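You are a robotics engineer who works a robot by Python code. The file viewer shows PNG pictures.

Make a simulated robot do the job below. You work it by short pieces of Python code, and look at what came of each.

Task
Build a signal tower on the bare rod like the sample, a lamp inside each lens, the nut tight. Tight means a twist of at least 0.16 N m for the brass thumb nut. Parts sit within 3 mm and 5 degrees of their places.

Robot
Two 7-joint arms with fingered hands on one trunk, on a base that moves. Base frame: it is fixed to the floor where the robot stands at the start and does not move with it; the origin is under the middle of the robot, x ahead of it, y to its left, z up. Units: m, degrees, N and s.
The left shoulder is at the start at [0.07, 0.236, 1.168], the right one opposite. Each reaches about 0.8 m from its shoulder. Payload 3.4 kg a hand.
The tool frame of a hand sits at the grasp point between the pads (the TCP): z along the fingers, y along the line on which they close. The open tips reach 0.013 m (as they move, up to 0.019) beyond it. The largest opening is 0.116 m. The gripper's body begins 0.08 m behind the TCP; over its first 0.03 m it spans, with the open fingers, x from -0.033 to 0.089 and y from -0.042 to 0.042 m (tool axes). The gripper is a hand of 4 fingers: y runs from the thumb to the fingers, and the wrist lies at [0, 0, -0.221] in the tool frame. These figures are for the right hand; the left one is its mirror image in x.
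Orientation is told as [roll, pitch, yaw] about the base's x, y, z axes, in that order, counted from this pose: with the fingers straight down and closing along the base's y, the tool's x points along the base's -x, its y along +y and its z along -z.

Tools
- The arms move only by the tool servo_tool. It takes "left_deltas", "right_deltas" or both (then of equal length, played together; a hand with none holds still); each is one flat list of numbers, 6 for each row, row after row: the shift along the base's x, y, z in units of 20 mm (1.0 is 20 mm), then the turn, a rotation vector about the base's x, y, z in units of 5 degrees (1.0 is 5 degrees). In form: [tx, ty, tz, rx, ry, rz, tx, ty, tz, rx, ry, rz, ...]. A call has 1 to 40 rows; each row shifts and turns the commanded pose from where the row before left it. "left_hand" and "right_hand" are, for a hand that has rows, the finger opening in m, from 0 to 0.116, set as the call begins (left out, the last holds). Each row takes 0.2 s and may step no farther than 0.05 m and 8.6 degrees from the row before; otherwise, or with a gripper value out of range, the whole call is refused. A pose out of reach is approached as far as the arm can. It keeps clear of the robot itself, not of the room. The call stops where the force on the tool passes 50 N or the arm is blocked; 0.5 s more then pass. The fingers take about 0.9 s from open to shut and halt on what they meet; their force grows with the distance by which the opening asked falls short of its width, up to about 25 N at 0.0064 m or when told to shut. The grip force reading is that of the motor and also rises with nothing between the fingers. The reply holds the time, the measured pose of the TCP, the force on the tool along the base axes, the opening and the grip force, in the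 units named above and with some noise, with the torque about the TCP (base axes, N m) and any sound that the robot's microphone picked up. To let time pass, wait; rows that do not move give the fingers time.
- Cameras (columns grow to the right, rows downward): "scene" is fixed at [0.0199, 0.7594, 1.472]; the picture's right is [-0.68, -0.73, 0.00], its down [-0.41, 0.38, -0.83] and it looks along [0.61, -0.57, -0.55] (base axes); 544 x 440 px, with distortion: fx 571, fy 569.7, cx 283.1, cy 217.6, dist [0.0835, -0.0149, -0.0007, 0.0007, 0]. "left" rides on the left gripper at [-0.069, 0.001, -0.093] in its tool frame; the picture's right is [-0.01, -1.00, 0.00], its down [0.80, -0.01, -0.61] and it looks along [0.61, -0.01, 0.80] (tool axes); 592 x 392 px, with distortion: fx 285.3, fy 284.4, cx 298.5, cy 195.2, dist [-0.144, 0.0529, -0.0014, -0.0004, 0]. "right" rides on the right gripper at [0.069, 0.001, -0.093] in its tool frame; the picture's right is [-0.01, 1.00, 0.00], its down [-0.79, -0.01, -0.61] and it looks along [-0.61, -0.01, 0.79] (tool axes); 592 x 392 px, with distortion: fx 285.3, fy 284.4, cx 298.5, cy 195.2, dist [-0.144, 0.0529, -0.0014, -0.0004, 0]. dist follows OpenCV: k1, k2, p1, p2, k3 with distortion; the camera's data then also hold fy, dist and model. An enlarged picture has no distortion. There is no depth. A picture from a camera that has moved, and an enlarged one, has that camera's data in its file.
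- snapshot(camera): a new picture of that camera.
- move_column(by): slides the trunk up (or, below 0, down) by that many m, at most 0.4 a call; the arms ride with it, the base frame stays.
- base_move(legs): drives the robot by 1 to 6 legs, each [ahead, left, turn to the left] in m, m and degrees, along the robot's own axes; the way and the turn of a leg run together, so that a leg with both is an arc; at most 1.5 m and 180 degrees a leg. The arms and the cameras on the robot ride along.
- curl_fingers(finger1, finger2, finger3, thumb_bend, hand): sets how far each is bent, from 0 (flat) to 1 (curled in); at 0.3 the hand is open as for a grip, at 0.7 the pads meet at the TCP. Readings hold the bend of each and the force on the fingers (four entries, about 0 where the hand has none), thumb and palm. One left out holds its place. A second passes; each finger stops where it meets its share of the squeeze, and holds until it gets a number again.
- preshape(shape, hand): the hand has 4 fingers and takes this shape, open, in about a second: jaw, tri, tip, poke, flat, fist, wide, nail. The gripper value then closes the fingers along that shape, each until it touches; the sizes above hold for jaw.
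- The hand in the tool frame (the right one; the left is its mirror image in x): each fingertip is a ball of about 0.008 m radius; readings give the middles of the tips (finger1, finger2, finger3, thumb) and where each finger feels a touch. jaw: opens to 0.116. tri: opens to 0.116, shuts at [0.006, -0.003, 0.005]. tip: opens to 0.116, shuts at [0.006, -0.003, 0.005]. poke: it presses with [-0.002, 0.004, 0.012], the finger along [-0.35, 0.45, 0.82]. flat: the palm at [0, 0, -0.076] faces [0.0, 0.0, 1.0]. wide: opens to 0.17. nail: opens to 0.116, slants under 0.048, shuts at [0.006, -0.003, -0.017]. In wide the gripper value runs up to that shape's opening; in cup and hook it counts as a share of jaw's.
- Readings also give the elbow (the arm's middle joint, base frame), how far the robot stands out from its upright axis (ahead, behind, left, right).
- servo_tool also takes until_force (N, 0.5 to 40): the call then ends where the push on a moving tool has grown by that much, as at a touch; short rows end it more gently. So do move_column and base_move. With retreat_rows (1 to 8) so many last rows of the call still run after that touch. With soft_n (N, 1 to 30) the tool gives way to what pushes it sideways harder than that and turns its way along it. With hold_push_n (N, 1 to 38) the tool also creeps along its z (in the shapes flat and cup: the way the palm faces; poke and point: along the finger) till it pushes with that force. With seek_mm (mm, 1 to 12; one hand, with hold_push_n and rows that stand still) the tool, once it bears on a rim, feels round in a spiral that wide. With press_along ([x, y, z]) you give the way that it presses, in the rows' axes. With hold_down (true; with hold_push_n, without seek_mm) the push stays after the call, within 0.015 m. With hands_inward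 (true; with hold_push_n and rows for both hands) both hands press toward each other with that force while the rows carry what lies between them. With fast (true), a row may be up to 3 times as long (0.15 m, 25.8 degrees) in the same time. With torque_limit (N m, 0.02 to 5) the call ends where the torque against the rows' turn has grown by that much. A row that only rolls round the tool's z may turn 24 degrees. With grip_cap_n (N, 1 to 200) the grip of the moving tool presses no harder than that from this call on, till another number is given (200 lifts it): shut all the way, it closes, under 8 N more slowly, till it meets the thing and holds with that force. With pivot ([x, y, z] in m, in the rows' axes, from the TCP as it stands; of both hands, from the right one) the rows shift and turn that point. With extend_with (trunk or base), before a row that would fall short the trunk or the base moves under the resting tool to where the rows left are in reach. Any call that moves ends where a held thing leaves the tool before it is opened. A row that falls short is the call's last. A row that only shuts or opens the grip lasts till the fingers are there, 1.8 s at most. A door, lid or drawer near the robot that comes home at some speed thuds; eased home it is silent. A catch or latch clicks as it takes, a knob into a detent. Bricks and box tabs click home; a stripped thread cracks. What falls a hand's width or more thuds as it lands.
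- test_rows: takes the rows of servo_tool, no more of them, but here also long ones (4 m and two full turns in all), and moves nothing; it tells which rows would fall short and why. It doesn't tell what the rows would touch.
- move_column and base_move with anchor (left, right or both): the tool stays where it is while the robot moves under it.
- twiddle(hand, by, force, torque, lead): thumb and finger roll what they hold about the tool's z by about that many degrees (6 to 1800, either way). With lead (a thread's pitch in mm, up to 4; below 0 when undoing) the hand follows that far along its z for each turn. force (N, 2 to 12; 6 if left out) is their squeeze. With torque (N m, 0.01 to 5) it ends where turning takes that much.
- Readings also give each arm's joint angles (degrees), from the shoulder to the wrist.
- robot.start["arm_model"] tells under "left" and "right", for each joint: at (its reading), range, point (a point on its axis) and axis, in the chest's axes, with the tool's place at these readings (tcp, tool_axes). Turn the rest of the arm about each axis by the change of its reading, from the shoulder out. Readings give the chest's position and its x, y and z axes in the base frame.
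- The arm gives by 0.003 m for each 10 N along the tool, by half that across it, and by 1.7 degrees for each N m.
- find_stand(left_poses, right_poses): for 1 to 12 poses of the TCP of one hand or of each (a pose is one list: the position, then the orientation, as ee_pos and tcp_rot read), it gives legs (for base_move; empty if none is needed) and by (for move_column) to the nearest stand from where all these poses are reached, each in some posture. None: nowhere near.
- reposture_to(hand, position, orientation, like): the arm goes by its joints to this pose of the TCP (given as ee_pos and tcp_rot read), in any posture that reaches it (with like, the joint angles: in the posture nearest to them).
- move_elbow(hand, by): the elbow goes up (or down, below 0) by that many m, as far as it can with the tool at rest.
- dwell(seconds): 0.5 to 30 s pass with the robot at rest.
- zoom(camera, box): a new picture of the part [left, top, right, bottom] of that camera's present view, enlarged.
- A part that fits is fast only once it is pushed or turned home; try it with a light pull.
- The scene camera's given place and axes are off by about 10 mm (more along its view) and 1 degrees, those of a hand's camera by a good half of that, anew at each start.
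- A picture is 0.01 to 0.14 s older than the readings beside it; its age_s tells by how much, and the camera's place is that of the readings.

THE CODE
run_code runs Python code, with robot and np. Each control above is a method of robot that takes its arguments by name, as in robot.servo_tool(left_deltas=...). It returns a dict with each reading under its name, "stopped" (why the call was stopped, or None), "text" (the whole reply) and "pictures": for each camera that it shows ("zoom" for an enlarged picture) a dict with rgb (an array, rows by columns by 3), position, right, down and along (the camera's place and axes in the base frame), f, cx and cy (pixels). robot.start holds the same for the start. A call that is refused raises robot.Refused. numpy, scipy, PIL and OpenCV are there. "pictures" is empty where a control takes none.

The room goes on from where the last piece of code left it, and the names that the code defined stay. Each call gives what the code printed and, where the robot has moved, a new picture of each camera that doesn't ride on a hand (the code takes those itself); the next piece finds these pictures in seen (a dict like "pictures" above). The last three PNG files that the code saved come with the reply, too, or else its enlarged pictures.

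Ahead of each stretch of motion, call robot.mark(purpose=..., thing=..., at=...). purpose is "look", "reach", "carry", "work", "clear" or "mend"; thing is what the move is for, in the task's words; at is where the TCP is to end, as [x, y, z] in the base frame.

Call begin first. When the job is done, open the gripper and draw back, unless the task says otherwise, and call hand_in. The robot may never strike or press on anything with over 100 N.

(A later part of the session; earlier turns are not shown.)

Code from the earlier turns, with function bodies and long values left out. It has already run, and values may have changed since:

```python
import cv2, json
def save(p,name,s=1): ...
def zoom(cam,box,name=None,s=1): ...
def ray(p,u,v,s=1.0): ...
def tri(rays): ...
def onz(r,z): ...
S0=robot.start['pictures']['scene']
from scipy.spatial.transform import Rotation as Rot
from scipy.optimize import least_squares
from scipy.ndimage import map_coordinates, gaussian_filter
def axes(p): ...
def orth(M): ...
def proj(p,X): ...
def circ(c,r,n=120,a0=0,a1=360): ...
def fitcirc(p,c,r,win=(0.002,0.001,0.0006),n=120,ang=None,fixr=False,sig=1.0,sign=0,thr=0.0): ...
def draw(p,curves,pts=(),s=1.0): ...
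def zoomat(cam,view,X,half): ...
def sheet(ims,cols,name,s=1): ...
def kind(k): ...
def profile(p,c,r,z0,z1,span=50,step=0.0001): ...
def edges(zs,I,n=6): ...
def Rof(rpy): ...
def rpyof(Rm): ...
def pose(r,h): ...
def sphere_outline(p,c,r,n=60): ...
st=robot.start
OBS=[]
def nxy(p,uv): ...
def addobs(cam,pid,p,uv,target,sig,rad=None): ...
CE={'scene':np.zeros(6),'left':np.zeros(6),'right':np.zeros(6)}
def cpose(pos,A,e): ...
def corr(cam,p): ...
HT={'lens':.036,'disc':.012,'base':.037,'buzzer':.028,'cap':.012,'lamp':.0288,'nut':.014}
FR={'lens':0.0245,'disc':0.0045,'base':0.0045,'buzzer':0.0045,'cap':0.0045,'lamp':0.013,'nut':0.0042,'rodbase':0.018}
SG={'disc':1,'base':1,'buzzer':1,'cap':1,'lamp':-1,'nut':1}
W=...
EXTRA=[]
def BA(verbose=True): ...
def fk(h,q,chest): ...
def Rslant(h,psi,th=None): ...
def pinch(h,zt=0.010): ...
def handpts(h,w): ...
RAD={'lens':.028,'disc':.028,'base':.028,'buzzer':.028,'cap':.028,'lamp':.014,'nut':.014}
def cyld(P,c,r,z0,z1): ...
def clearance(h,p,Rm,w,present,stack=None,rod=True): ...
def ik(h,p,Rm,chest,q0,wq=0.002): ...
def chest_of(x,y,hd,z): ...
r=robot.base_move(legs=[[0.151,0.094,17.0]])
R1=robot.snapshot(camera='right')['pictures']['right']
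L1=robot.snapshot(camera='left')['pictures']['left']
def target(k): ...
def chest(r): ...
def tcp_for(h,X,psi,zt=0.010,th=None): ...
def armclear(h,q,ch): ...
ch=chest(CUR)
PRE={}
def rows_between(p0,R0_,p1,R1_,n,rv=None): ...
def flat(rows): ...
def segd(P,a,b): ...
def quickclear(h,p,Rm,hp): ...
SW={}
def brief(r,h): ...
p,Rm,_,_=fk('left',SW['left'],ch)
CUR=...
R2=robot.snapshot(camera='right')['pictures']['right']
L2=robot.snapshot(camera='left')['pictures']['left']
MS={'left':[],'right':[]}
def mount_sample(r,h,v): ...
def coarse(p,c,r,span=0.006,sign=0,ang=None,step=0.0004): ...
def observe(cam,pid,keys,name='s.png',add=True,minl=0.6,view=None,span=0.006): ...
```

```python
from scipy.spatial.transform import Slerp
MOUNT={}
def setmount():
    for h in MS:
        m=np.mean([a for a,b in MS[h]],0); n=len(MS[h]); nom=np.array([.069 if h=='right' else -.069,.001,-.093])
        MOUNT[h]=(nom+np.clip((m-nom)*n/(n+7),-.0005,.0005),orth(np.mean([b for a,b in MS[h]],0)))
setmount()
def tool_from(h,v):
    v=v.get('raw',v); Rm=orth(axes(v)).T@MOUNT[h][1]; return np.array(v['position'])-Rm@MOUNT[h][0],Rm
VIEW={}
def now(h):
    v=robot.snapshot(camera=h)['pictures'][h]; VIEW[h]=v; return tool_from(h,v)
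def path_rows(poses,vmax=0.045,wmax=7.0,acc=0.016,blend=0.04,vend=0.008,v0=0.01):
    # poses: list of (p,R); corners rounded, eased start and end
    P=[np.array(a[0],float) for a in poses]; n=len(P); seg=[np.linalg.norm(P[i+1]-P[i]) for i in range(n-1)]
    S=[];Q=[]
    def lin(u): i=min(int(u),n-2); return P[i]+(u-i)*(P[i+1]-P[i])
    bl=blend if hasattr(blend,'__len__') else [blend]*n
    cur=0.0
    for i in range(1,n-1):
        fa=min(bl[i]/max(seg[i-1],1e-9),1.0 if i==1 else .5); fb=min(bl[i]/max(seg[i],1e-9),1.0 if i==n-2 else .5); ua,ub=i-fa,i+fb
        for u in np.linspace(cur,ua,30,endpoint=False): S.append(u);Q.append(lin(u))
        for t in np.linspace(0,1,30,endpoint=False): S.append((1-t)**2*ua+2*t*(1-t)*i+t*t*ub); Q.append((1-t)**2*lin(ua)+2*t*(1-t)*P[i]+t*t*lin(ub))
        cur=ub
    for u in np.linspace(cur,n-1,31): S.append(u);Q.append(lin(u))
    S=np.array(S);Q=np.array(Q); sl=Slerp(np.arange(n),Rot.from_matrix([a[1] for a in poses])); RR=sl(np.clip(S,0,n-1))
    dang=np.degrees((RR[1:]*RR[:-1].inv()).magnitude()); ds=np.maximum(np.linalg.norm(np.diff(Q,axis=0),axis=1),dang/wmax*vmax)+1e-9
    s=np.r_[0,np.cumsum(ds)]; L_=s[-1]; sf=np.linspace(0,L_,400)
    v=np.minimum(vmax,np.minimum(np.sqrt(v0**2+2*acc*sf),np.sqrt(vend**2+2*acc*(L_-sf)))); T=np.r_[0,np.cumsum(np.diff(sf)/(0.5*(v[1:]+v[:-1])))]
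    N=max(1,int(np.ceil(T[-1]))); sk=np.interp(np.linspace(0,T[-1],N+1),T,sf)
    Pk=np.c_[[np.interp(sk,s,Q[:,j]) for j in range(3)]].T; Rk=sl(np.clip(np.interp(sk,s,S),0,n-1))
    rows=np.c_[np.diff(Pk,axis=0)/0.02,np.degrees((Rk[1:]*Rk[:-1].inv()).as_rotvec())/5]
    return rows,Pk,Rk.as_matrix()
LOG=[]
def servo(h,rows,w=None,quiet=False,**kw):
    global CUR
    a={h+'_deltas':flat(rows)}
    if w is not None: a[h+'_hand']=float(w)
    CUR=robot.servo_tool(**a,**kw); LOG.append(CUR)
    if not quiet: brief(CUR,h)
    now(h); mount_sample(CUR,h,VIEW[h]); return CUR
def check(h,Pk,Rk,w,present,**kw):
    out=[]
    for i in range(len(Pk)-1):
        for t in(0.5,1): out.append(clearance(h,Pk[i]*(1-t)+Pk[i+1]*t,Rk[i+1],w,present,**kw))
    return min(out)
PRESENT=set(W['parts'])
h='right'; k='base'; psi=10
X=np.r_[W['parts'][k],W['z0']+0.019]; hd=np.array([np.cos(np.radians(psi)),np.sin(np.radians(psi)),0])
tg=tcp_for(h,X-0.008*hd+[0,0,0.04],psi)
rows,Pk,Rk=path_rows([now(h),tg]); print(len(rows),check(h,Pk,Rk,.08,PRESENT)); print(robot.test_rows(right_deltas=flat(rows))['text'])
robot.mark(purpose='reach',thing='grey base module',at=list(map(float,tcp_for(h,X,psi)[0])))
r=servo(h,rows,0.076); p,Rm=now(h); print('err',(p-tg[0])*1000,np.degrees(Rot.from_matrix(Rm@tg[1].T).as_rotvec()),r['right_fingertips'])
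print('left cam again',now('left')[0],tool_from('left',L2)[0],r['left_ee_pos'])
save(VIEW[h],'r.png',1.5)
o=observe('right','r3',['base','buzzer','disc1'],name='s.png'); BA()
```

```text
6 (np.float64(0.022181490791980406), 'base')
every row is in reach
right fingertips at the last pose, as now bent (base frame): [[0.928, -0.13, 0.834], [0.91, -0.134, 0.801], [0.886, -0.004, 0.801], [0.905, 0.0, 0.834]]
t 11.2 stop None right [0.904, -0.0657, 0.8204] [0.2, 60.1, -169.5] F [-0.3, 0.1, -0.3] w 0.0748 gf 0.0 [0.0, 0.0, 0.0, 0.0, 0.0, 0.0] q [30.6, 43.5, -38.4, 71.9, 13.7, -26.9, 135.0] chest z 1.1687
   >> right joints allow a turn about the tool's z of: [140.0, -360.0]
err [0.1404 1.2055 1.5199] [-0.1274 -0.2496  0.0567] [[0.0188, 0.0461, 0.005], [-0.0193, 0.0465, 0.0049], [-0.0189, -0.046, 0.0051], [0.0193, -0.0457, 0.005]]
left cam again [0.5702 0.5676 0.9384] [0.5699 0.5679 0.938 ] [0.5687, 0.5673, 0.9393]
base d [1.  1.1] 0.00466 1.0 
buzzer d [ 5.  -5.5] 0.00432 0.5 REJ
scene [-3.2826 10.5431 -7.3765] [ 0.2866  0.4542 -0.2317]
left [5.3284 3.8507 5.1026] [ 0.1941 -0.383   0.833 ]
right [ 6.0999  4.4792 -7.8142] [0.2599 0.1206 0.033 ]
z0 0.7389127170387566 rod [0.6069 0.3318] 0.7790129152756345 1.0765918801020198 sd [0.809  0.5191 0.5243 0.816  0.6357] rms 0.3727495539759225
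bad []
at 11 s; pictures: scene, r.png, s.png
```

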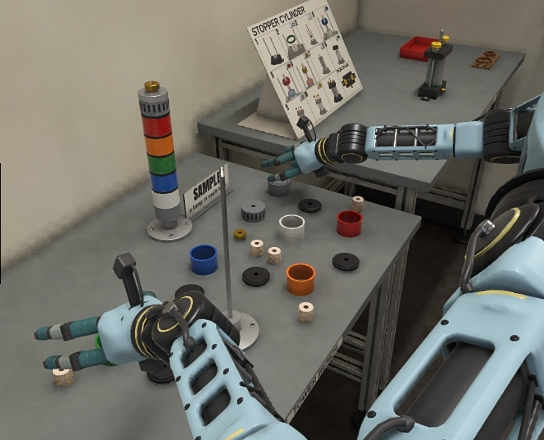

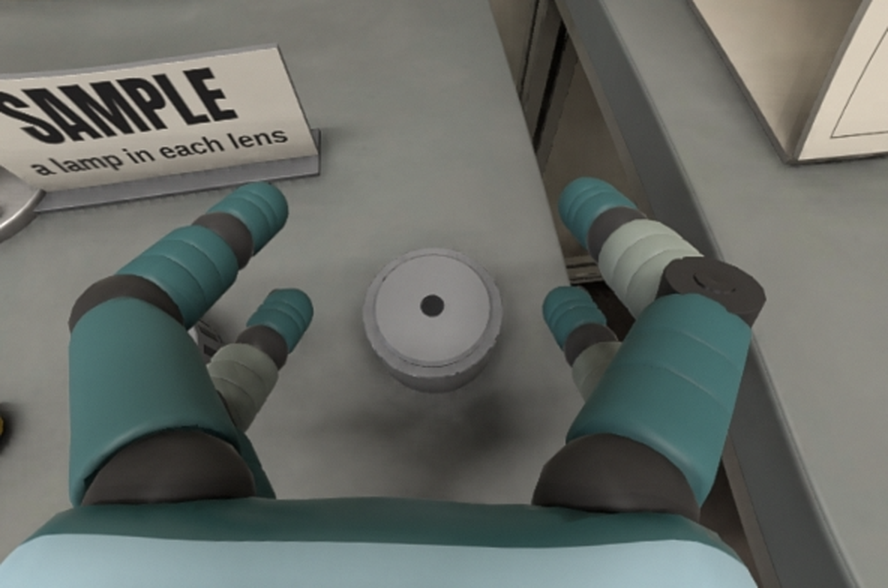

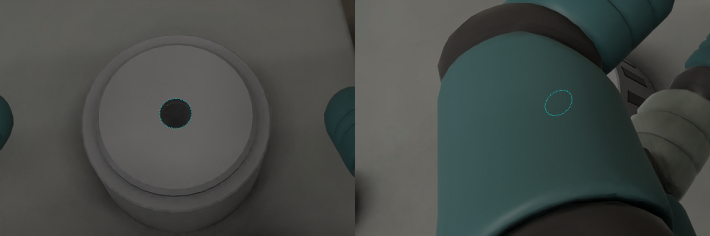

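```python
def back(h,v,uv,xt):
    p,Rm=tool_from(h,v); o,d=ray(corr(h,v),*uv,1.5); o=Rm.T@(o-p); d=Rm.T@d; return o+d*(xt-o[0])/d[0]
print(back('right',VIEW['right'],(714,281),.032),back('right',R2,(708,277),.032))
print('dip',back('right',VIEW['right'],(617,228),.022),back('right',R2,(663,222),.022),'base joint',back('right',VIEW['right'],(612,480),.022))
CMD={h:fk(h,SW[h],ch)[:2] for h in SW}
def apply(P,rows):
    p,Rm=P[0].copy(),P[1].copy()
    for r_ in rows: p=p+np.array(r_[:3])*.02; Rm=Rot.from_rotvec(np.radians(np.array(r_[3:])*5)).as_matrix()@Rm
    return p,Rm
def dpose(a,b): return np.round((a[0]-b[0])*1000,2),np.round(np.degrees(Rot.from_matrix(a[1]@b[1].T).as_rotvec()),2)
print('start: cam-cmd',dpose(tool_from('right',R2),CMD['right']))
CMD['right']=apply(CMD['right'],rows)
for h in CMD: print(h,'cam-cmd',dpose(now(h),CMD[h]),'read-cmd',dpose(pose(CUR,h),CMD[h]),'fk-cmd',dpose(fk(h,CUR[h+'_joint angles'],chest(CUR)),CMD[h]))
print(MOUNT)
view=corr('scene',seen['scene']); p,Rm=now('right')
z=corr('scene',zoomat('scene',view,p-Rm[:,2]*.06,70))
save(draw(z,[sphere_outline(z,p+Rm@np.array(t),.008) for t in CUR['right_fingertips']]+[sphere_outline(z,p+Rm@t[:3],t[3],30) for t in handpts('right',.076)[-11:]],s=2),'t.png')
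```

```text
[ 0.032   0.0496 -0.0487] [ 0.032   0.0491 -0.0475]
dip [ 0.022   0.0473 -0.0128] [ 0.022   0.0604 -0.0095] base joint [ 0.022   0.0267 -0.076 ]
start: cam-cmd (array([ 0.42,  0.47, -0.83]), array([ 0.01,  0.11, -0.09]))
right cam-cmd (array([0.56, 1.67, 0.69]), array([-0.11, -0.13, -0.03])) read-cmd (array([0.92, 1.79, 0.1 ]), array([-0.06, -0.  ,  0.24])) fk-cmd (array([-1.76,  1.17,  1.93]), array([-0.02, -0.2 ,  0.07]))
left cam-cmd (array([ 2.17,  0.14, -1.34]), array([0.11, 0.08, 0.14])) read-cmd (array([ 0.7 , -0.14, -0.49]), array([0.17, 0.04, 0.18])) fk-cmd (array([-1.14,  0.24,  1.16]), array([ 0.23, -0.13,  0.16]))
{'left': (array([-0.0692,  0.0009, -0.0926]), array([[-0.0095, -1.    ,  0.0007],
       [ 0.7956, -0.0079, -0.6057],
       [ 0.6057, -0.0052,  0.7957]])), 'right': (array([ 0.0689,  0.001 , -0.0926]), array([[-0.0085,  1.    ,  0.0007],
       [-0.7945, -0.0064, -0.6073],
       [-0.6072, -0.0057,  0.7945]]))}
at 11 s; pictures: t.png
```

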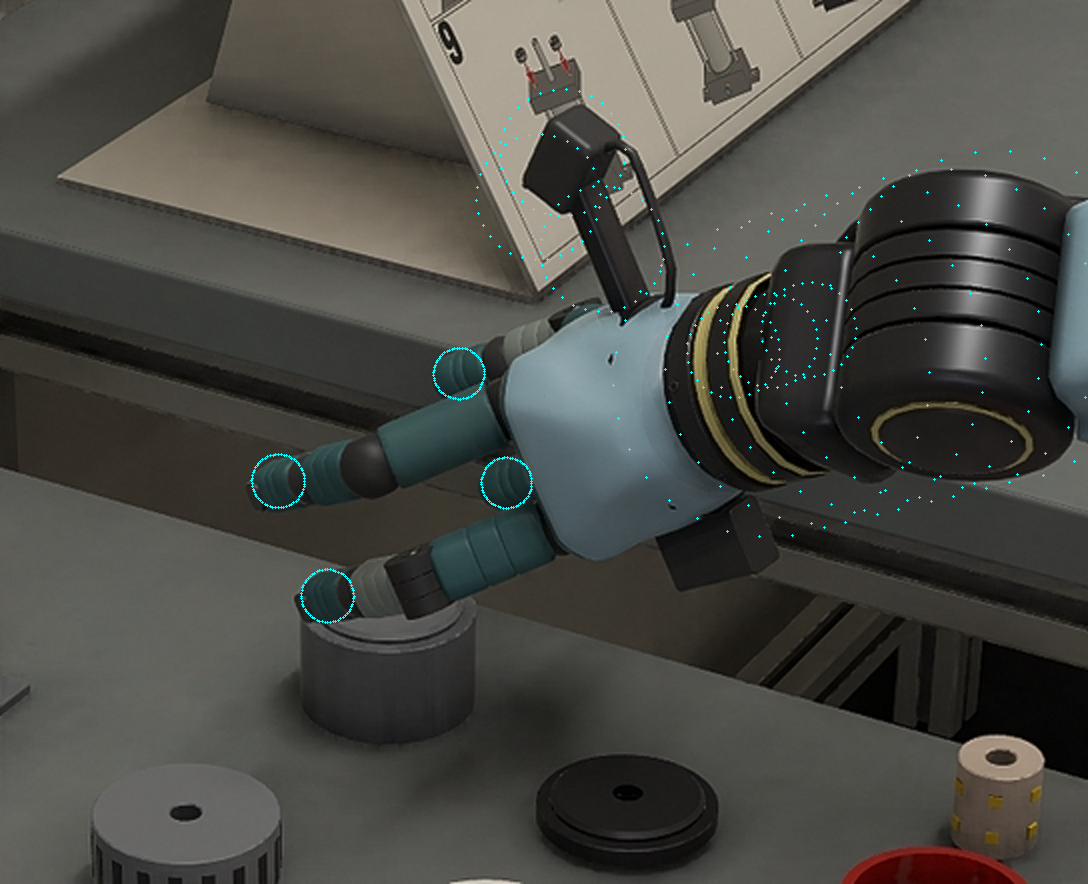

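```python
for uv in[(682,590),(778,567),(659,540),(760,497),(524,180),(548,212),(620,145)]:
    o_,d_=ray(z,*uv,2); o_=Rm.T@(o_-p); d_=Rm.T@d_; print(uv,o_+d_*(-0.012-o_[1])/d_[1])
def pinch(h,zt=0.005): return np.array([-0.019 if h=='right' else 0.019,0,0.005])
def handpts(h,w):
    sx=1 if h=='right' else -1; out=[]
    for x in(-.019,.019):
        for s in(-1,1):
            yt=w/2+.008; yk=min(0.054,0.044+0.36*(yt-0.021)); chain=[np.array([x,s*yt,.005]),np.array([x,s*(0.6*yt+0.4*yk+0.003),-.013]),np.array([x,s*yk,-.044]),np.array([x,s*.027,-.082])]; rad=[.008,.0085,.0135,.012]
            for i in range(3):
                for t in np.linspace(0,1,6): out.append(np.r_[chain[i]*(1-t)+chain[i+1]*t,rad[i]*(1-t)+rad[i+1]*t])
    for x in(-.025,0,.025):
        for y in np.linspace(-.036,.036,5):
            for z in(-.086,-.1,-.12): out.append([x,y,z,.009])
    for z in np.linspace(-.15,-.23,5): out.append([0,0,z,.045])
    for z in(-.093,-.108,-.123):
        for y in(-.009,.009): out.append([-sx*.046,y,z,.005])
    for x,z in((.074,-.098),(.082,-.11),(.05,-.11)): out.append([sx*x,0,z,.018])
    return np.array(out)
def move(h,wps,w=None,quiet=False,present=None,wc=None,stack=None,rod=True,dry=False,kw={},extra=0,**pk):
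    cur=now(h); rows,Pk,Rk=path_rows([cur]+list(wps),**pk)
    if present is not None:
        c=check(h,Pk,Rk,wc or w or CUR[h+'_width'],present,stack=stack,rod=rod); print('rows',len(rows),'clearance',round(c[0],4),c[1])
        if c[0]<0.001 and not dry: raise RuntimeError('too close')
    if len(rows)>5 or dry:
        t=robot.test_rows(**{h+'_deltas':flat(rows)})['text']
        if not t.startswith('every row'): 
            print(t)
            if not dry: raise RuntimeError('reach')
    if dry: return rows,Pk,Rk
    r=servo(h,list(rows)+[[0]*6]*extra,w,quiet,**kw); print('   pose err',*dpose(tool_from(h,VIEW[h]),wps[-1])); return r
h='right'; k='base'; psi=10
c=observe(h,'',[k],name=None,add=False)[k]['c']; X=np.r_[c[:2],W['z0']+0.019]
r=move(h,[tcp_for(h,X,psi)],present=PRESENT-{k},vmax=.02)
c=observe(h,'',[k],name=None,add=False)[k]['c']; p,Rm=now(h); off=c-(p+Rm@pinch(h)); print('off',off*1000)
if np.linalg.norm(off[:2])<0.002:
    r=servo(h,[[0]*6]*3,0.051); print(r['text'])
    c=observe(h,'',[k],name='s.png',add=False)[k]['c']; p,Rm=now(h); print('off',(c-(p+Rm@pinch(h)))*1000)
save(VIEW[h],'r.png',1.5)
```

```text
(682, 590) [-0.0516 -0.012  -0.0984]
(778, 567) [-0.0514 -0.012  -0.1359]
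(659, 540) [-0.0352 -0.012  -0.0976]
(760, 497) [-0.03   -0.012  -0.1397]
(524, 180) [ 0.0775 -0.012  -0.1031]
(548, 212) [ 0.0666 -0.012  -0.1069]
(620, 145) [ 0.0783 -0.012  -0.1413]
base d [0.4 0.5] 0.00465 1.0 
rows 3 clearance 0.0276 disc1
t 12.2 stop None right [0.9148, -0.0644, 0.7754] [-0.4, 59.9, -170.1] F [-0.1, 0.9, -0.1] w 0.0748 gf 0.1 [0.0, 0.0, 0.0, 0.1, 0.1, 0.1] q [33.3, 36.4, -39.5, 57.4, 12.5, -18.5, 132.3] chest z 1.1689
   >> right joints allow a turn about the tool's z of: [210.0, -360.0]
   pose err [-1.21  0.55 -1.84] [0.17 0.27 0.22]
base d [0.2 1.7] 0.00463 1.0 
off [ 1.0227  0.6136 19.817 ]
t 14.0 stop None right [0.9148, -0.0645, 0.7757] [-0.4, 59.9, -170.2] F [0.1, -0.1, 0.3] w 0.0522 gf 0.1 [0.1, 1.0, 0.9, 0.0, 0.1, 0.0] q [33.4, 36.4, -39.5, 57.4, 12.5, -18.6, 132.3] chest z 1.1689
   >> right joints allow a turn about the tool's z of: [210.0, -360.0]
time_s: 14.0
left_ee_pos: [0.5687, 0.5673, 0.9393]
left_tcp_rot: [17.6, -58.8, -13.3]
left_wrist_force: [0.1, -0.9, 0.1]
left_mean force: [-0.09, 0.12, -0.07]
left_wrist_torque: [0.01, -0.01, 0.0]
left_width: 0.1161
left_finger_force: 0.0
left_shape: jaw
left_bend: [0.3, 0.3, 0.3, 0.3]
left_finger forces: [0.1, 0.0, 0.0, 0.0, 0.0, 0.1]
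left_fingertips: [[-0.0192, 0.0664, 0.0049], [0.0191, 0.0666, 0.0047], [0.0185, -0.0656, 0.005], [-0.0191, -0.0663, 0.0049]]
left_joint angles: [30.8, 85.0, -52.6, 123.7, 16.1, -30.8, 149.0]
left_elbow: [0.0996, 0.6322, 1.1409]
right_ee_pos: [0.9148, -0.0645, 0.7757]
right_tcp_rot: [-0.4, 59.9, -170.2]
right_wrist_force: [0.1, -0.1, 0.3]
right_mean force: [-0.11, -0.03, 0.02]
right_wrist_torque: [0.01, 0.03, -0.02]
right_width: 0.0522
right_finger_force: 0.1
right_shape: jaw
right_bend: [0.53, 0.52, 0.52, 0.52]
right_finger forces: [0.1, 1.0, 0.9, 0.0, 0.1, 0.0]
right_fingertips: [[0.0193, 0.0327, 0.004], [-0.0184, 0.0348, 0.0052], [-0.0193, -0.0347, 0.0051], [0.0192, -0.0341, 0.0039]]
right_touch: [-, [-0.0176, 0.0276, 0.006], [-0.0188, -0.0283, 0.0037], -]
right_joint angles: [33.4, 36.4, -39.5, 57.4, 12.5, -18.6, 132.3]
right_elbow: [0.454, -0.1948, 0.9872]
right joints allow a turn about the tool's z of: [210.0, -360.0]
trunk travel left (down, up): [-0.675, 0.265]
robot x, y, heading: [0.1383, 0.1161, 16.4]
stands out: [0.726, 0.263, 0.573, 0.458]
chest position: [0.1394, 0.1155, 1.1689]
chest axes: [[0.9588, 0.2842, -0.0023], [-0.2842, 0.9588, -0.0003], [0.0022, 0.0009, 1.0]]
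base d [-0.1  1.4] 0.00462 1.0 
off [ 0.7741  0.3354 19.6332]
at 14 s; pictures: scene, s.png, r.png
```

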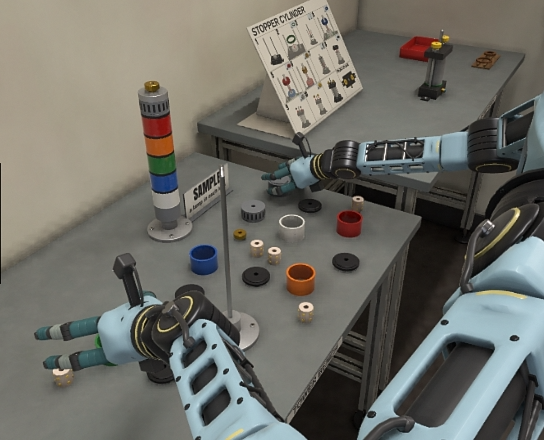

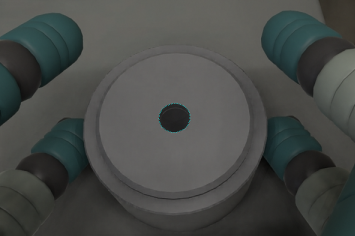

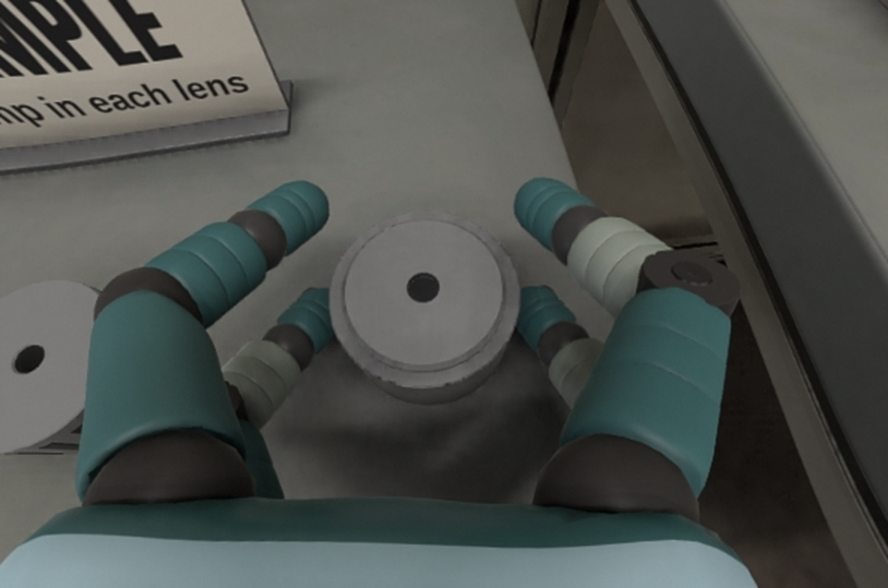

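```python
r=servo(h,[[0]*6]*2,0.044); print(r['right_fingertips'],r['right_touch'],r['right_mean force'])
c=observe(h,'',[k],name='s.png',add=False)[k]['c']; p,Rm=now(h); print('off',(c-(p+Rm@pinch(h)))*1000)
```

```text
t 15.3 stop None right [0.9147, -0.0645, 0.7759] [-0.4, 59.9, -170.2] F [-0.1, -0.4, 0.7] w 0.0458 gf 0.0 [0.0, 3.2, 3.3, 0.0, 0.0, 0.0] q [33.4, 36.4, -39.5, 57.4, 12.5, -18.6, 132.3] chest z 1.1689
   >> right joints allow a turn about the tool's z of: [210.0, -360.0]
[[0.0191, 0.0287, 0.0048], [-0.0194, 0.0345, 0.0048], [-0.0188, -0.0331, 0.0049], [0.0189, -0.0301, 0.004]] [None, [-0.0184, 0.0267, 0.0057], [-0.0186, -0.0291, 0.0039], None] [0.08, 0.04, 0.29]
base d [0.2 1.8] 0.00462 1.0 
off [ 1.1217  0.6629 19.4311]
at 15 s; pictures: scene, s.png
```

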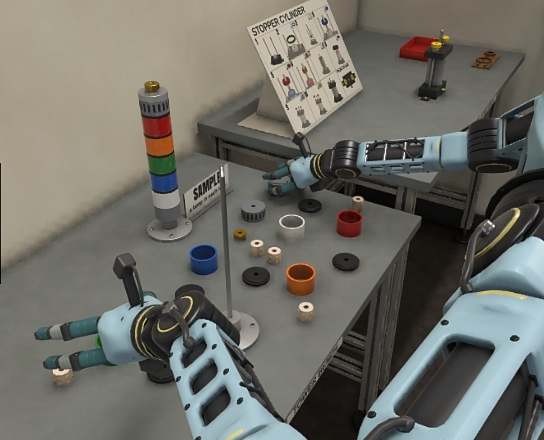

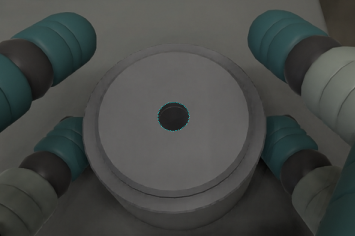

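```python
def hdv(psi): return np.array([np.cos(np.radians(psi)),np.sin(np.radians(psi)),0])
def inhand(h,k,guess,name='s.png',span=0.004,feat=None):
    # guess: top centre in the tool frame; returns it re-measured on the level plane through the guess
    p,Rm=now(h); view=corr(h,VIEW[h]); c=p+Rm@guess; d=(c-view['position'])@view['along']
    z=corr(h,zoomat(h,view,c,min(290,max(49,2.0*view['f']*RAD[kind(k)]/d)))); rr,sg=feat or (FR[kind(k)],SG[kind(k)])
    f=fitcirc(z,coarse(z,c,rr,span,sg),rr,win=(0.0012,0.0007,0.0005),sign=sg); g=Rm.T@(f['c']-p)
    print('in hand',k,'shift',np.round((f['c']-c)*1000,2),'r',round(f['r'],5),'inl',round(f['inl'],2))
    if name: save(draw(z,[circ(f['c'],f['r'],60)],s=1.5),name)
    return g,z,f
p,Rm=now(h); G=Rm.T@(c-p); G,z_,f_=inhand(h,k,G,name='t.png'); print(G)
PRESENT.discard(k)
PSI={'right':52,'left':-8}
def pose_for(h,top,psi,G):
    Rm=Rslant(h,psi); return np.array(top)-Rm@G,Rm
psi=PSI[h]; top=np.r_[W['rod'],W['zt']+0.010+HT['base']]
wps=[(p+[0,0,0.09],Rm),pose_for(h,top-0.16*hdv(psi-60)*[-1,-1,1]*1.0+[0,0,-0.02]-0.07*hdv(psi),psi-10,G),pose_for(h,top-0.072*hdv(psi),psi,G)]
wps=[wps[0],wps[2]]
robot.mark(purpose='carry',thing='grey base module',at=list(map(float,pose_for(h,np.r_[W['rod'],W['zb']+HT['base']],psi,G)[0])))
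r=move(h,wps,present=PRESENT,blend=0.08,extra=2); print(r['right_mean force'],r['right_fingertips'])
G2,z_,f_=inhand(h,k,G)
save(VIEW[h],'r.png',1.5)
```

```text
in hand base shift [ 0.01 -0.    0.  ] r 0.00461 inl 1.0
[-0.0016 -0.0005 -0.0037]
rows 16 clearance 0.0354 disc1
t 20.2 stop None right [0.5658, 0.2742, 1.1237] [0.8, 60.1, -127.6] F [0.0, 0.1, -1.4] w 0.0447 gf 0.2 [0.0, 15.0, 14.8, 0.1, 0.0, 0.0] q [60.1, 23.9, -51.0, 133.1, 34.4, -88.8, 135.3] chest z 1.1677
   >> right joints allow a turn about the tool's z of: [70.0, -360.0]
   pose err [-0.36 -1.82 -0.65] [ 0.02 -0.48 -0.37]
[0.09, 0.13, -0.61] [[0.0186, 0.0308, 0.0052], [-0.0185, 0.0319, 0.0055], [-0.0193, -0.0316, 0.0049], [0.0189, -0.0301, 0.004]]
in hand base shift [-0.12 -0.15  0.  ] r 0.00459 inl 1.0
at 20 s; pictures: scene, t.png, s.png, r.png
```

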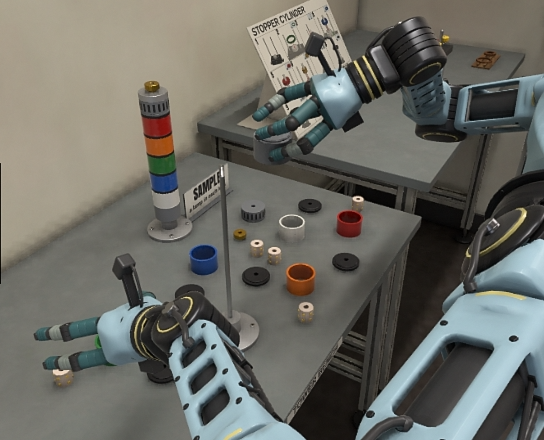

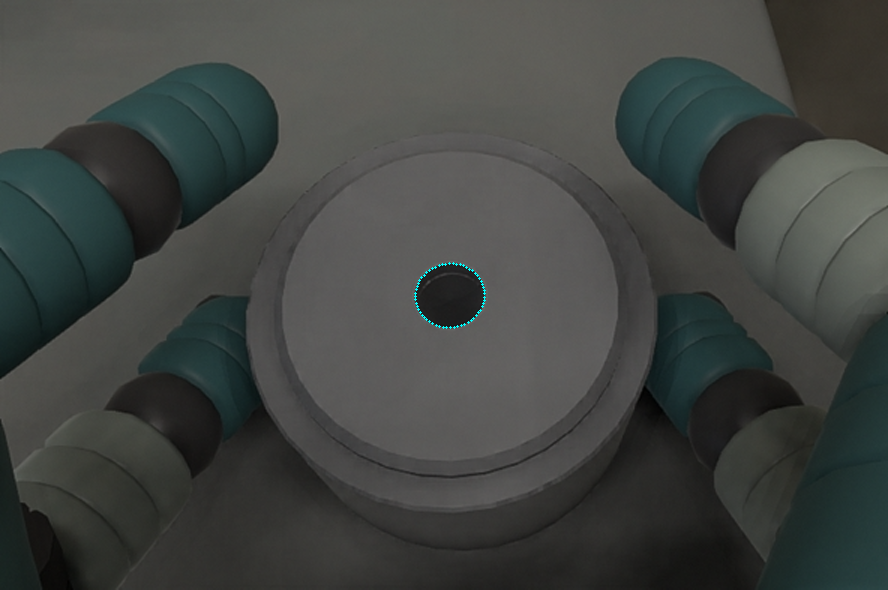

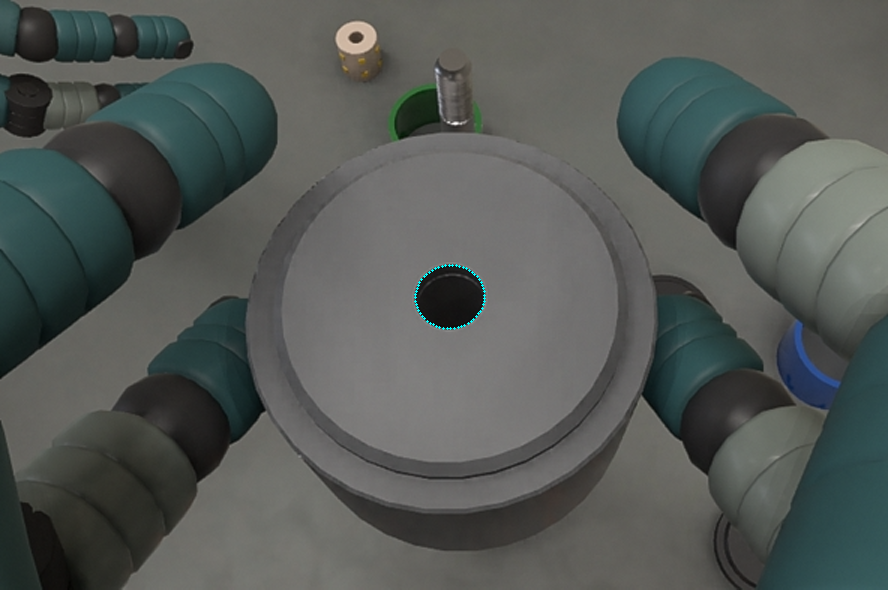

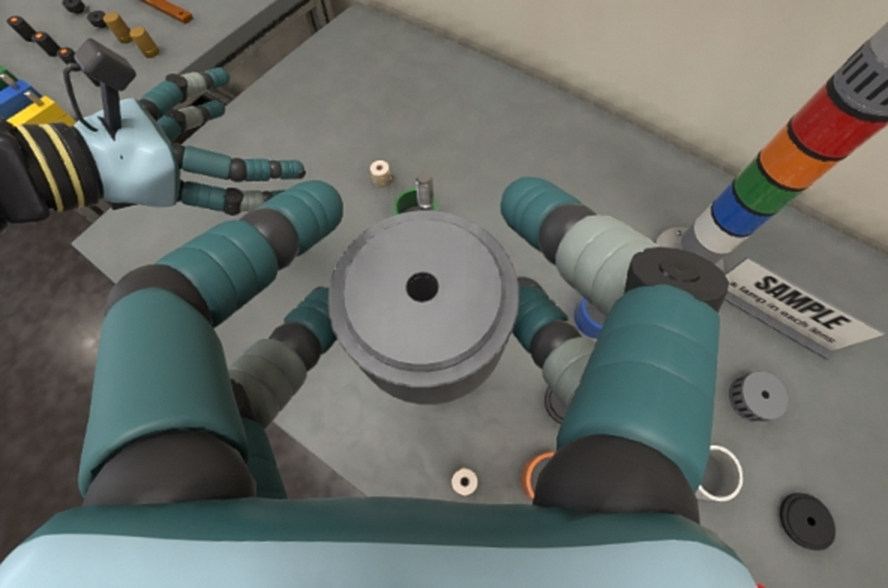

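```python
def rodtip(h,pid=None,name='t.png',r0=0.00285):
    view=corr(h,VIEW[h]); c=np.r_[W['rod'],W['zt']]; z=corr(h,zoomat(h,view,c,49))
    f=fitcirc(z,coarse(z,c,r0,0.003,0,step=0.0002),r0,win=(0.0006,0.0004),sig=1.5)
    print('tip d',np.round((f['c']-c)[:2]*1000,2),round(f['r'],5),f['inl'])
    u=f['uv'].astype(int); im=draw(z,[circ(f['c'],f['r'],24),circ(f['c']-[0,0,.002],.004,24),circ(f['c']-[0,0,.017],.004,24)],s=3)
    if name: save(im[max(0,3*u[1]-250):3*u[1]+450,max(0,3*u[0]-350):3*u[0]+350],name)
    if pid: addobs(h,pid,z,f['uv'],'rodtop',0.001)
    return f
f=rodtip('right')
o=observe('right','r4',['lamp5','lamp4','buzzer','disc1'],name='s.png')
def sceneview(X,half=45):
    return corr('scene',zoomat('scene',corr('scene',S0),X,half))
p,Rm=now(h); tp=p+Rm@G2; z=sceneview((tp+np.r_[W['rod'],W['zt']])/2,55)
save(draw(z,[circ(tp-[0,0,.003],.0278),circ(tp-[0,0,.037],.0278),circ(np.r_[W['rod'],W['zt']],.00285,20)],s=2),'u.png')
```

```text
tip d [-0.47  2.64] 0.00297 0.9333333333333333
lamp5 d [0.6 2.1] 0.013 0.99 
lamp4 d [-0.6  2.4] 0.01305 0.87 
buzzer d [-0.6  1.1] 0.00459 0.97 
disc1 d [-0.9  0.7] 0.00455 1.0
at 20 s; pictures: t.png, s.png, u.png
```

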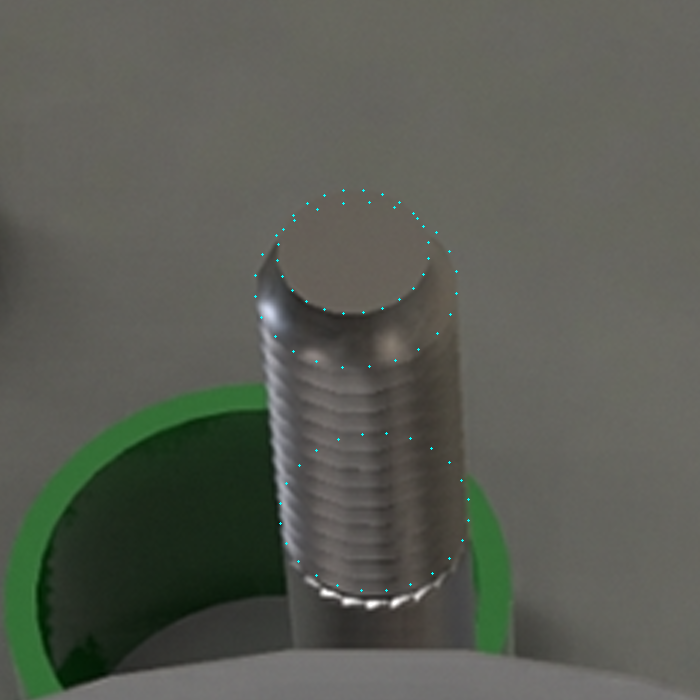

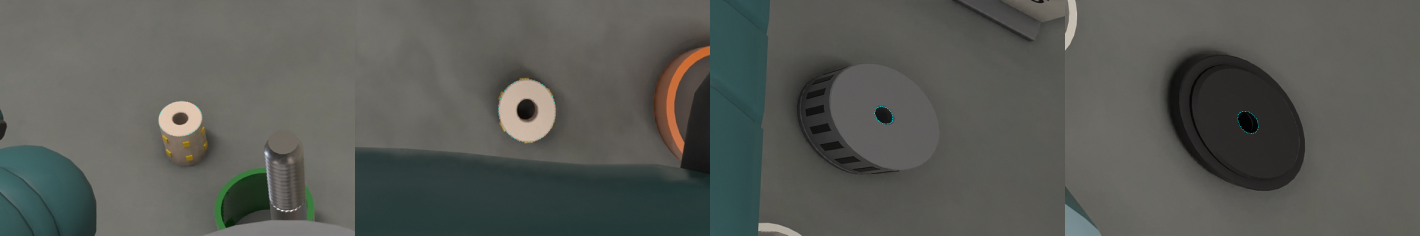

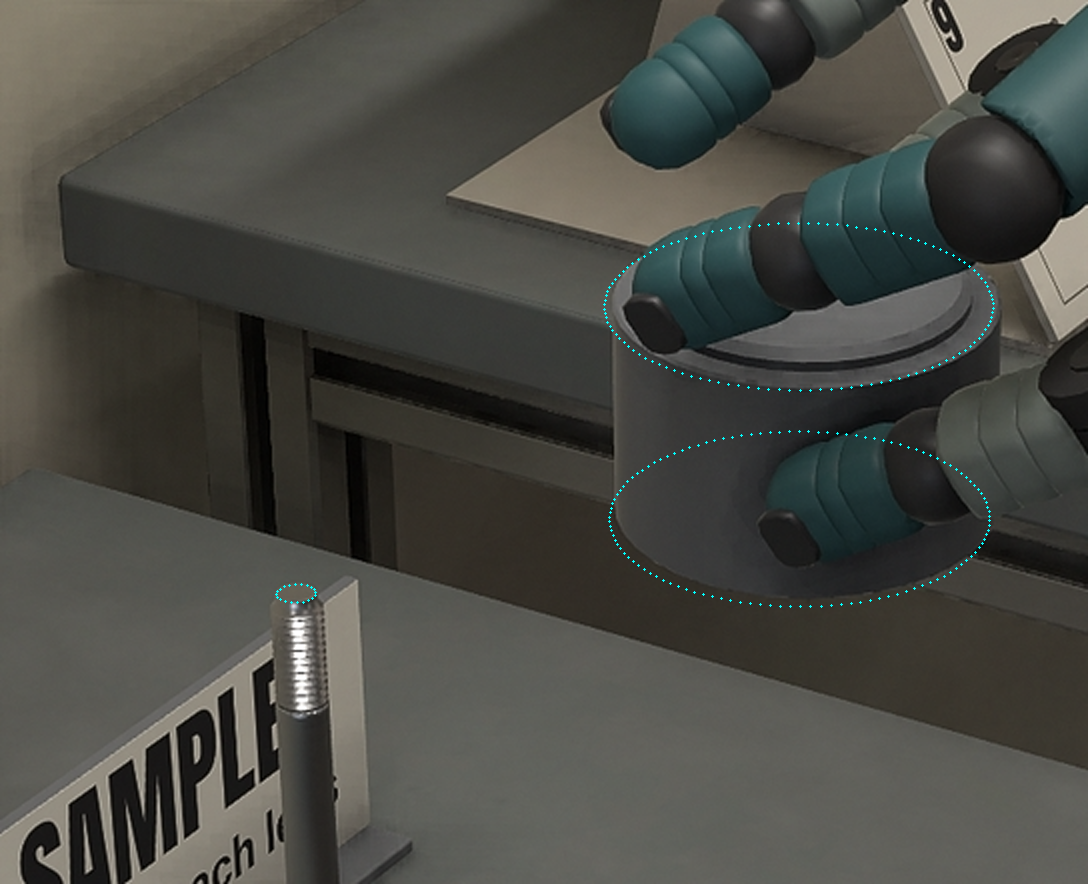

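```python
import inspect
def BA(verbose=True):
    names=list(W['parts']); pids=sorted({o['pid'] for o in OBS if o['cam']!='scene'})
    x0=np.r_[CE['scene'],CE['left'],CE['right'],W['z0'],W['rod'],W['zb'],W['zt'],W['sample'],np.concatenate([W['parts'][k] for k in names]),np.zeros(6*len(pids))]
    n0=26+2*len(names)
    def un(x):
        return {'scene':x[:6],'left':x[6:12],'right':x[12:18]},dict(z0=x[18],rod=x[19:21],zb=x[21],zt=x[22],sample=x[23:26],parts={k:x[26+2*i:28+2*i] for i,k in enumerate(names)})
    def res(x):
        ce,w=un(x); out=[]; pe={k:x[n0+6*i:n0+6*i+6] for i,k in enumerate(pids)}; cache={}
        for o in OBS:
            t=o['t']; own=not isinstance(t,str) and o['cam']!='scene'
            if not isinstance(t,str): X=t
            elif t=='rodbase': X=np.r_[w['rod'],w['zb']]
            elif t=='rodtop': X=np.r_[w['rod'],w['zt']]
            elif t=='sampletop': X=w['sample']
            else: X=np.r_[w['parts'][t],w['z0']+HT[kind(t)]]
            key=(o['cam'],o['pid'],own,o['pos'].tobytes())
            if key not in cache: cache[key]=cpose(o['pos'],o['A'],ce[o['cam']]+(pe[o['pid']] if o['cam']!='scene' and not own else 0))
            pos,A=cache[key]; c=A@(X-pos); out+=list((c[:2]/c[2]-o['xy'])/o['sig'])
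        out+=list(ce['scene']/np.r_[.007,.007,.012,[.014]*3])
        for h in('left','right'): out+=list(ce[h]/np.r_[[.004]*3,[.008]*3])
        out+=list(x[n0:]/np.tile(np.r_[[.0009]*3,[.002]*3],len(pids)))
        out+=[(w['zt']-w['zb']-0.297)/0.003,(w['sample'][2]-w['zt']-0.001)/0.002]
        out+=[f(w) for f in EXTRA]
        return np.array(out)
    s=least_squares(res,x0,loss='soft_l1',f_scale=2,x_scale=1e-3)
    ce,w=un(s.x); CE.update(ce); W.update(w); r=res(s.x)[:2*len(OBS)].reshape(-1,2)
    sd=np.sqrt(np.diag(np.linalg.inv(s.jac.T@s.jac)))
    if verbose:
        for k in CE: print(k,CE[k][:3]*1000,np.degrees(CE[k][3:]))
        print('z0',W['z0'],'rod',W['rod'],W['zb'],W['zt'],'sd',sd[18:23]*1000,'rms',np.sqrt((r**2).mean()))
        for i,k in enumerate(pids):
            o=[o for o in OBS if o['pid']==k][0]; e=s.x[n0+6*i:n0+6*i+6]; print('  ',k,np.round(o['A'].T@e[:3]*1000,1),np.round(np.degrees(o['A'].T@e[3:]),2))
        print('bad',[(o['cam'],o['pid'],o['t'] if isinstance(o['t'],str) else 'tip',np.round(q,1)) for o,q in zip(OBS,r) if np.abs(q).max()>2.5])
# fingertip observations refer to the camera's own tool pose
for o in OBS:
    if not isinstance(o['t'],str) and o['cam']!='scene':
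        hh=o['cam']; p,Rm=pose(st,hh); t=Rm.T@(o['t']-p); p,Rm=tool_from(hh,st['pictures'][hh]); o['t']=p+Rm@t
f=rodtip('right','r4',None,0.003); BA()
G,z_,f_=inhand(h,k,G2,name=None); f=rodtip('right',None,None,0.003)
p,Rm=now(h); print('part top',p+Rm@G,'tip',f['c'])
tg=pose_for(h,f['c']+[0,0,0.004+HT['base']],psi,G)
r=move(h,[tg],vmax=.025,acc=.01,vend=.005)
p,Rm=now(h); tp=p+Rm@G; z=sceneview(np.r_[W['rod'],W['zt']+.01],45)
save(draw(z,[circ(tp-[0,0,.003],.0278),circ(tp-[0,0,.037],.0278),circ(np.r_[W['rod'],W['zt']],.003,20)],s=2),'u.png'); save(VIEW[h],'r.png',1.5)
```

```text
tip d [-3.04 -2.56] 0.00306 0.5166666666666667
scene [-2.2873 12.3201 -5.1184] [ 0.3908  0.408  -0.2022]
left [5.588  3.726  4.6042] [ 0.1233 -0.4038  0.764 ]
right [ 6.8176  3.5059 -7.8213] [ 0.0987  0.0062 -0.0438]
z0 0.7395164558208992 rod [0.6068 0.3311] 0.779649840801411 1.0752967861058818 sd [0.9246 0.5671 0.6485 0.9277 0.7442] rms 0.6745447925220324
   l0 [0. 0. 0.] [ 0. -0.  0.]
   l2 [ 0.3 -0.6 -0.1] [ 0.02 -0.01 -0.03]
   r0 [0.4 0.2 0.8] [-0.    0.12 -0.05]
   r1 [-0.6 -0.   0.9] [0.04 0.04 0.04]
   r2 [0.3 0.1 0. ] [ 0.01 -0.09  0.03]
   r3 [-0.5 -0.  -0.2] [-0.    0.02  0.  ]
   r4 [1.9 0.5 0.7] [-0.19  0.14  0.01]
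bad [('right', 'r0', 'lamp4', array([3. , 0.2])), ('right', 'r4', 'rodtop', array([-0.9, -3.7]))]
in hand base shift [0.8  0.26 0.  ] r 0.0046 inl 1.0
tip d [-3.3   0.22] 0.00288 0.6083333333333333
part top [0.5628 0.2734 1.1229] tip [0.6035 0.3313 1.0753]
t 22.0 stop None right [0.606, 0.3337, 1.1159] [-0.3, 59.8, -128.1] F [-0.2, 0.5, -0.7] w 0.0446 gf 0.0 [0.0, 18.5, 18.4, 0.1, 0.0, 0.0] q [63.6, 16.1, -54.5, 116.6, 32.5, -81.4, 131.6] chest z 1.1672
   >> right joints allow a turn about the tool's z of: [70.0, -360.0]
   pose err [-0.45 -0.2   0.72] [-0.06  0.29  0.07]
at 22 s; pictures: scene, u.png, r.png
```

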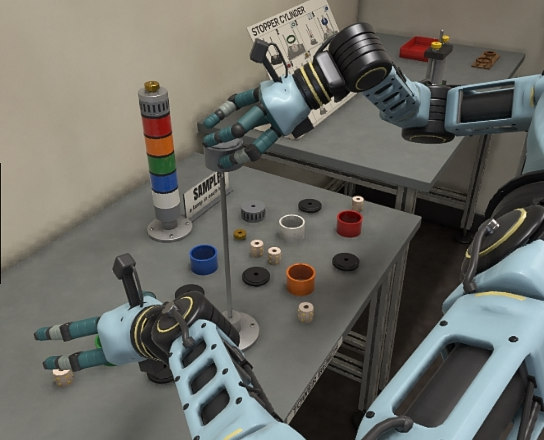

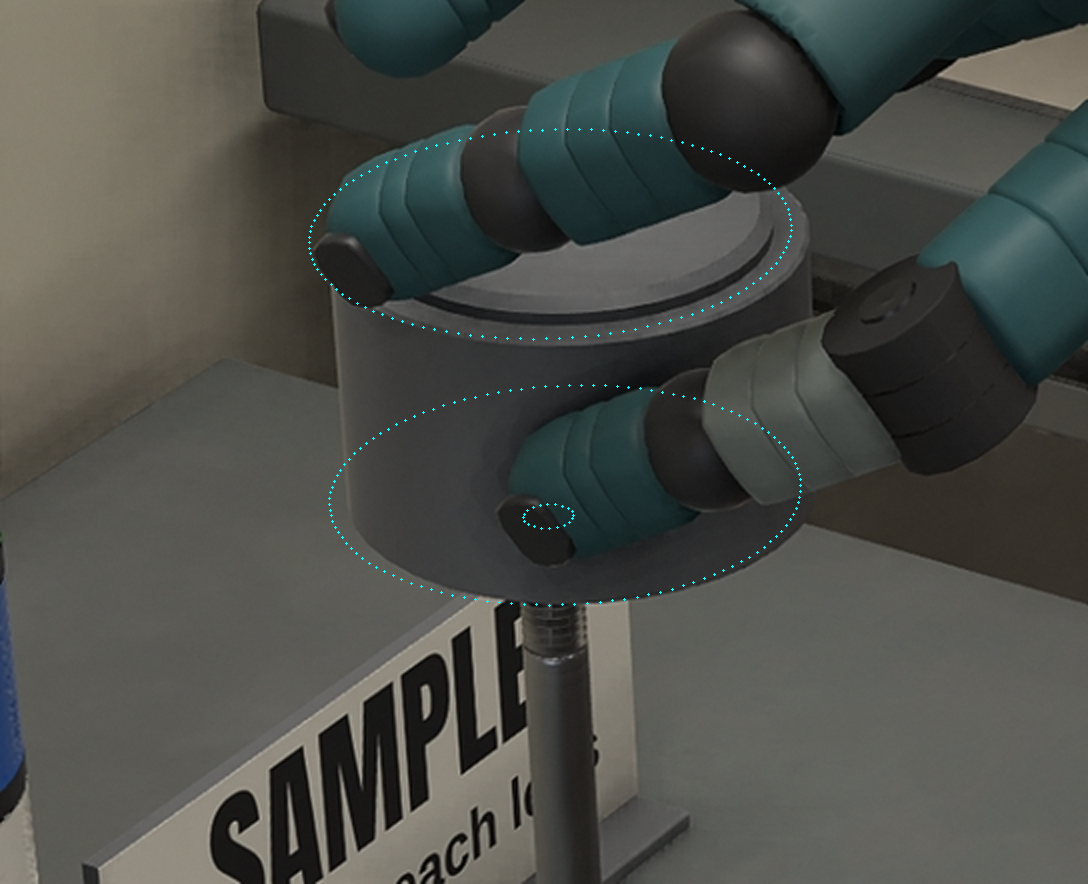

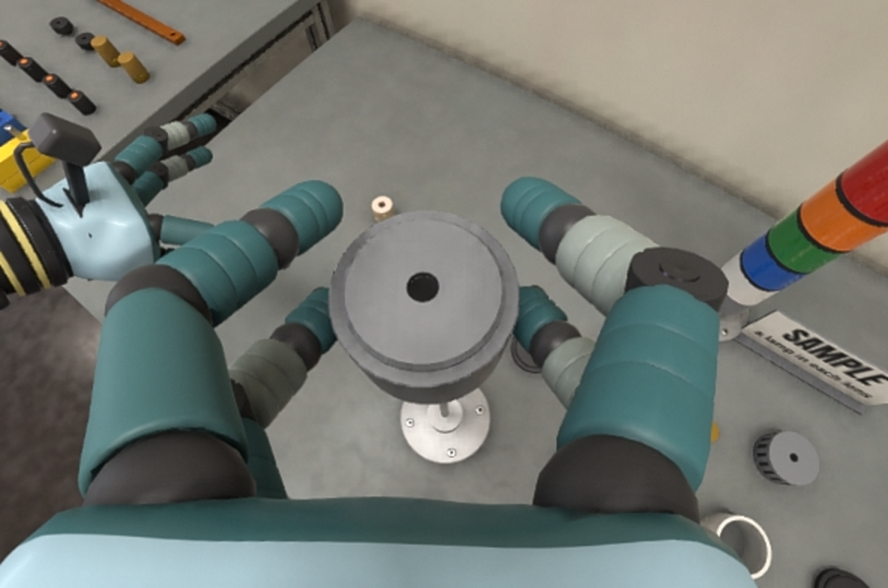

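```python
o=[o for o in OBS if o['pid']=='r4' and isinstance(o['t'],str) and o['t']=='rodtop'][0]
pos,A=cpose(o['pos'],o['A'],np.r_[np.array([6.0999,4.4792,-7.8142])/1000,np.radians([0.2599,0.1206,0.033])]); cc=A@(np.array([0.6069-0.00047,0.3318+0.00264,1.07659])-pos); o['xy']=cc[:2]/cc[2]
oo=observe('right','r5',['rodbase','lamp5','buzzer'],name='s.png'); BA()
def silhouette(z,c,r,zlo,zhi,sides=(-1,1),win=0.004):
    # sideways offset (along the picture's horizontal, level) of a vertical cylinder's outline
    d=np.array(c)-z['position']; d[2]=0; d/=np.linalg.norm(d); n=np.array([d[1],-d[0],0]); img=np.sqrt(gaussian_filter(z['rgb'].astype(float),(.7,.7,0))+8)*16
    t=np.arange(-win,win,0.00005); out=[]
    for s in sides:
        zs=np.linspace(zlo,zhi,25); P=np.array([c[0],c[1],0])+n*(s*r+t)[None,:,None]+np.array([0,0,1])*zs[:,None,None]; uv=proj(z,P.reshape(-1,3))
        I=np.stack([map_coordinates(img[...,k_],[uv[:,1],uv[:,0]],order=1,mode='nearest') for k_ in range(3)],-1).reshape(25,len(t),3)
        g=np.sqrt(np.linalg.norm(np.gradient(gaussian_filter(I,(0,1.5,0)),axis=1),axis=2)).mean(0); out.append(t[g.argmax()])
    return np.array(out),n
G,z_,f_=inhand(h,k,G,name=None); p,Rm=now(h); tp=p+Rm@G; z=sceneview(np.r_[W['rod'],W['zt']+.01],45); rt=np.r_[W['rod'],W['zt']]
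print('model top-rod',(tp-rt)*1000)
for a,b in((-.035,-.025),(-.02,-.008)): print('part',silhouette(z,tp,.0278,tp[2]+a,tp[2]+b)[0]*1000)
print('rod',silhouette(z,rt,.004,W['zt']-.04,W['zt']-.02,win=.002))
save(draw(z,[circ(tp-[0,0,.003],.0278),circ(tp-[0,0,.037],.0278),circ(rt,.003,20)],s=2),'u.png')
print(MOUNT['right'], len(MS['right']))
```

```text
rodbase d [-1.4  2.2] 0.01797 0.84 
lamp5 d [-1.   2.4] 0.01295 1.0 
buzzer d [-1.1  1.2] 0.0046 1.0 
scene [-4.3918 10.9099 -8.307 ] [ 0.2911  0.4839 -0.2065]
left [5.4983 3.8692 4.5831] [ 0.185  -0.4597  0.8246]
right [ 6.7077  4.4677 -7.5176] [0.2865 0.0382 0.0214]
z0 0.7389006377172214 rod [0.6069 0.3327] 0.7790167646290337 1.0767169145426094 sd [0.8792 0.5139 0.5711 0.8745 0.6096] rms 0.3032152361606919
   l0 [ 0.  0. -0.] [0. 0. 0.]
   l2 [0.1 0.5 0.1] [ 0.07 -0.02 -0.02]
   r0 [-0.  -0.1  0.4] [ 0.02  0.03 -0.03]
   r1 [-0.3  0.4  1.1] [ 0.06  0.   -0.01]
   r2 [ 0.1  0.5 -0.2] [ 0.04 -0.02 -0.01]
   r3 [-0.5  0.3 -0.2] [0.01 0.03 0.01]
   r4 [ 0.4 -1.3 -0.1] [-0.03  0.01  0.08]
   r5 [ 0.7 -0.6 -0.5] [-0.06 -0.04  0.01]
bad []
in hand base shift [-0.28 -0.56  0.  ] r 0.00459 inl 1.0
model top-rod [-4.1229 -2.1734 40.3109]
part [ 0.5  -1.45]
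part [0.05 0.35]
rod (array([-0.    , -0.0001]), array([-0.5944, -0.8042,  0.    ]))
(array([ 0.0689,  0.001 , -0.0926]), array([[-0.0085,  1.    ,  0.0007],
       [-0.7945, -0.0064, -0.6073],
       [-0.6072, -0.0057,  0.7945]])) 9
at 22 s; pictures: s.png, u.png
```

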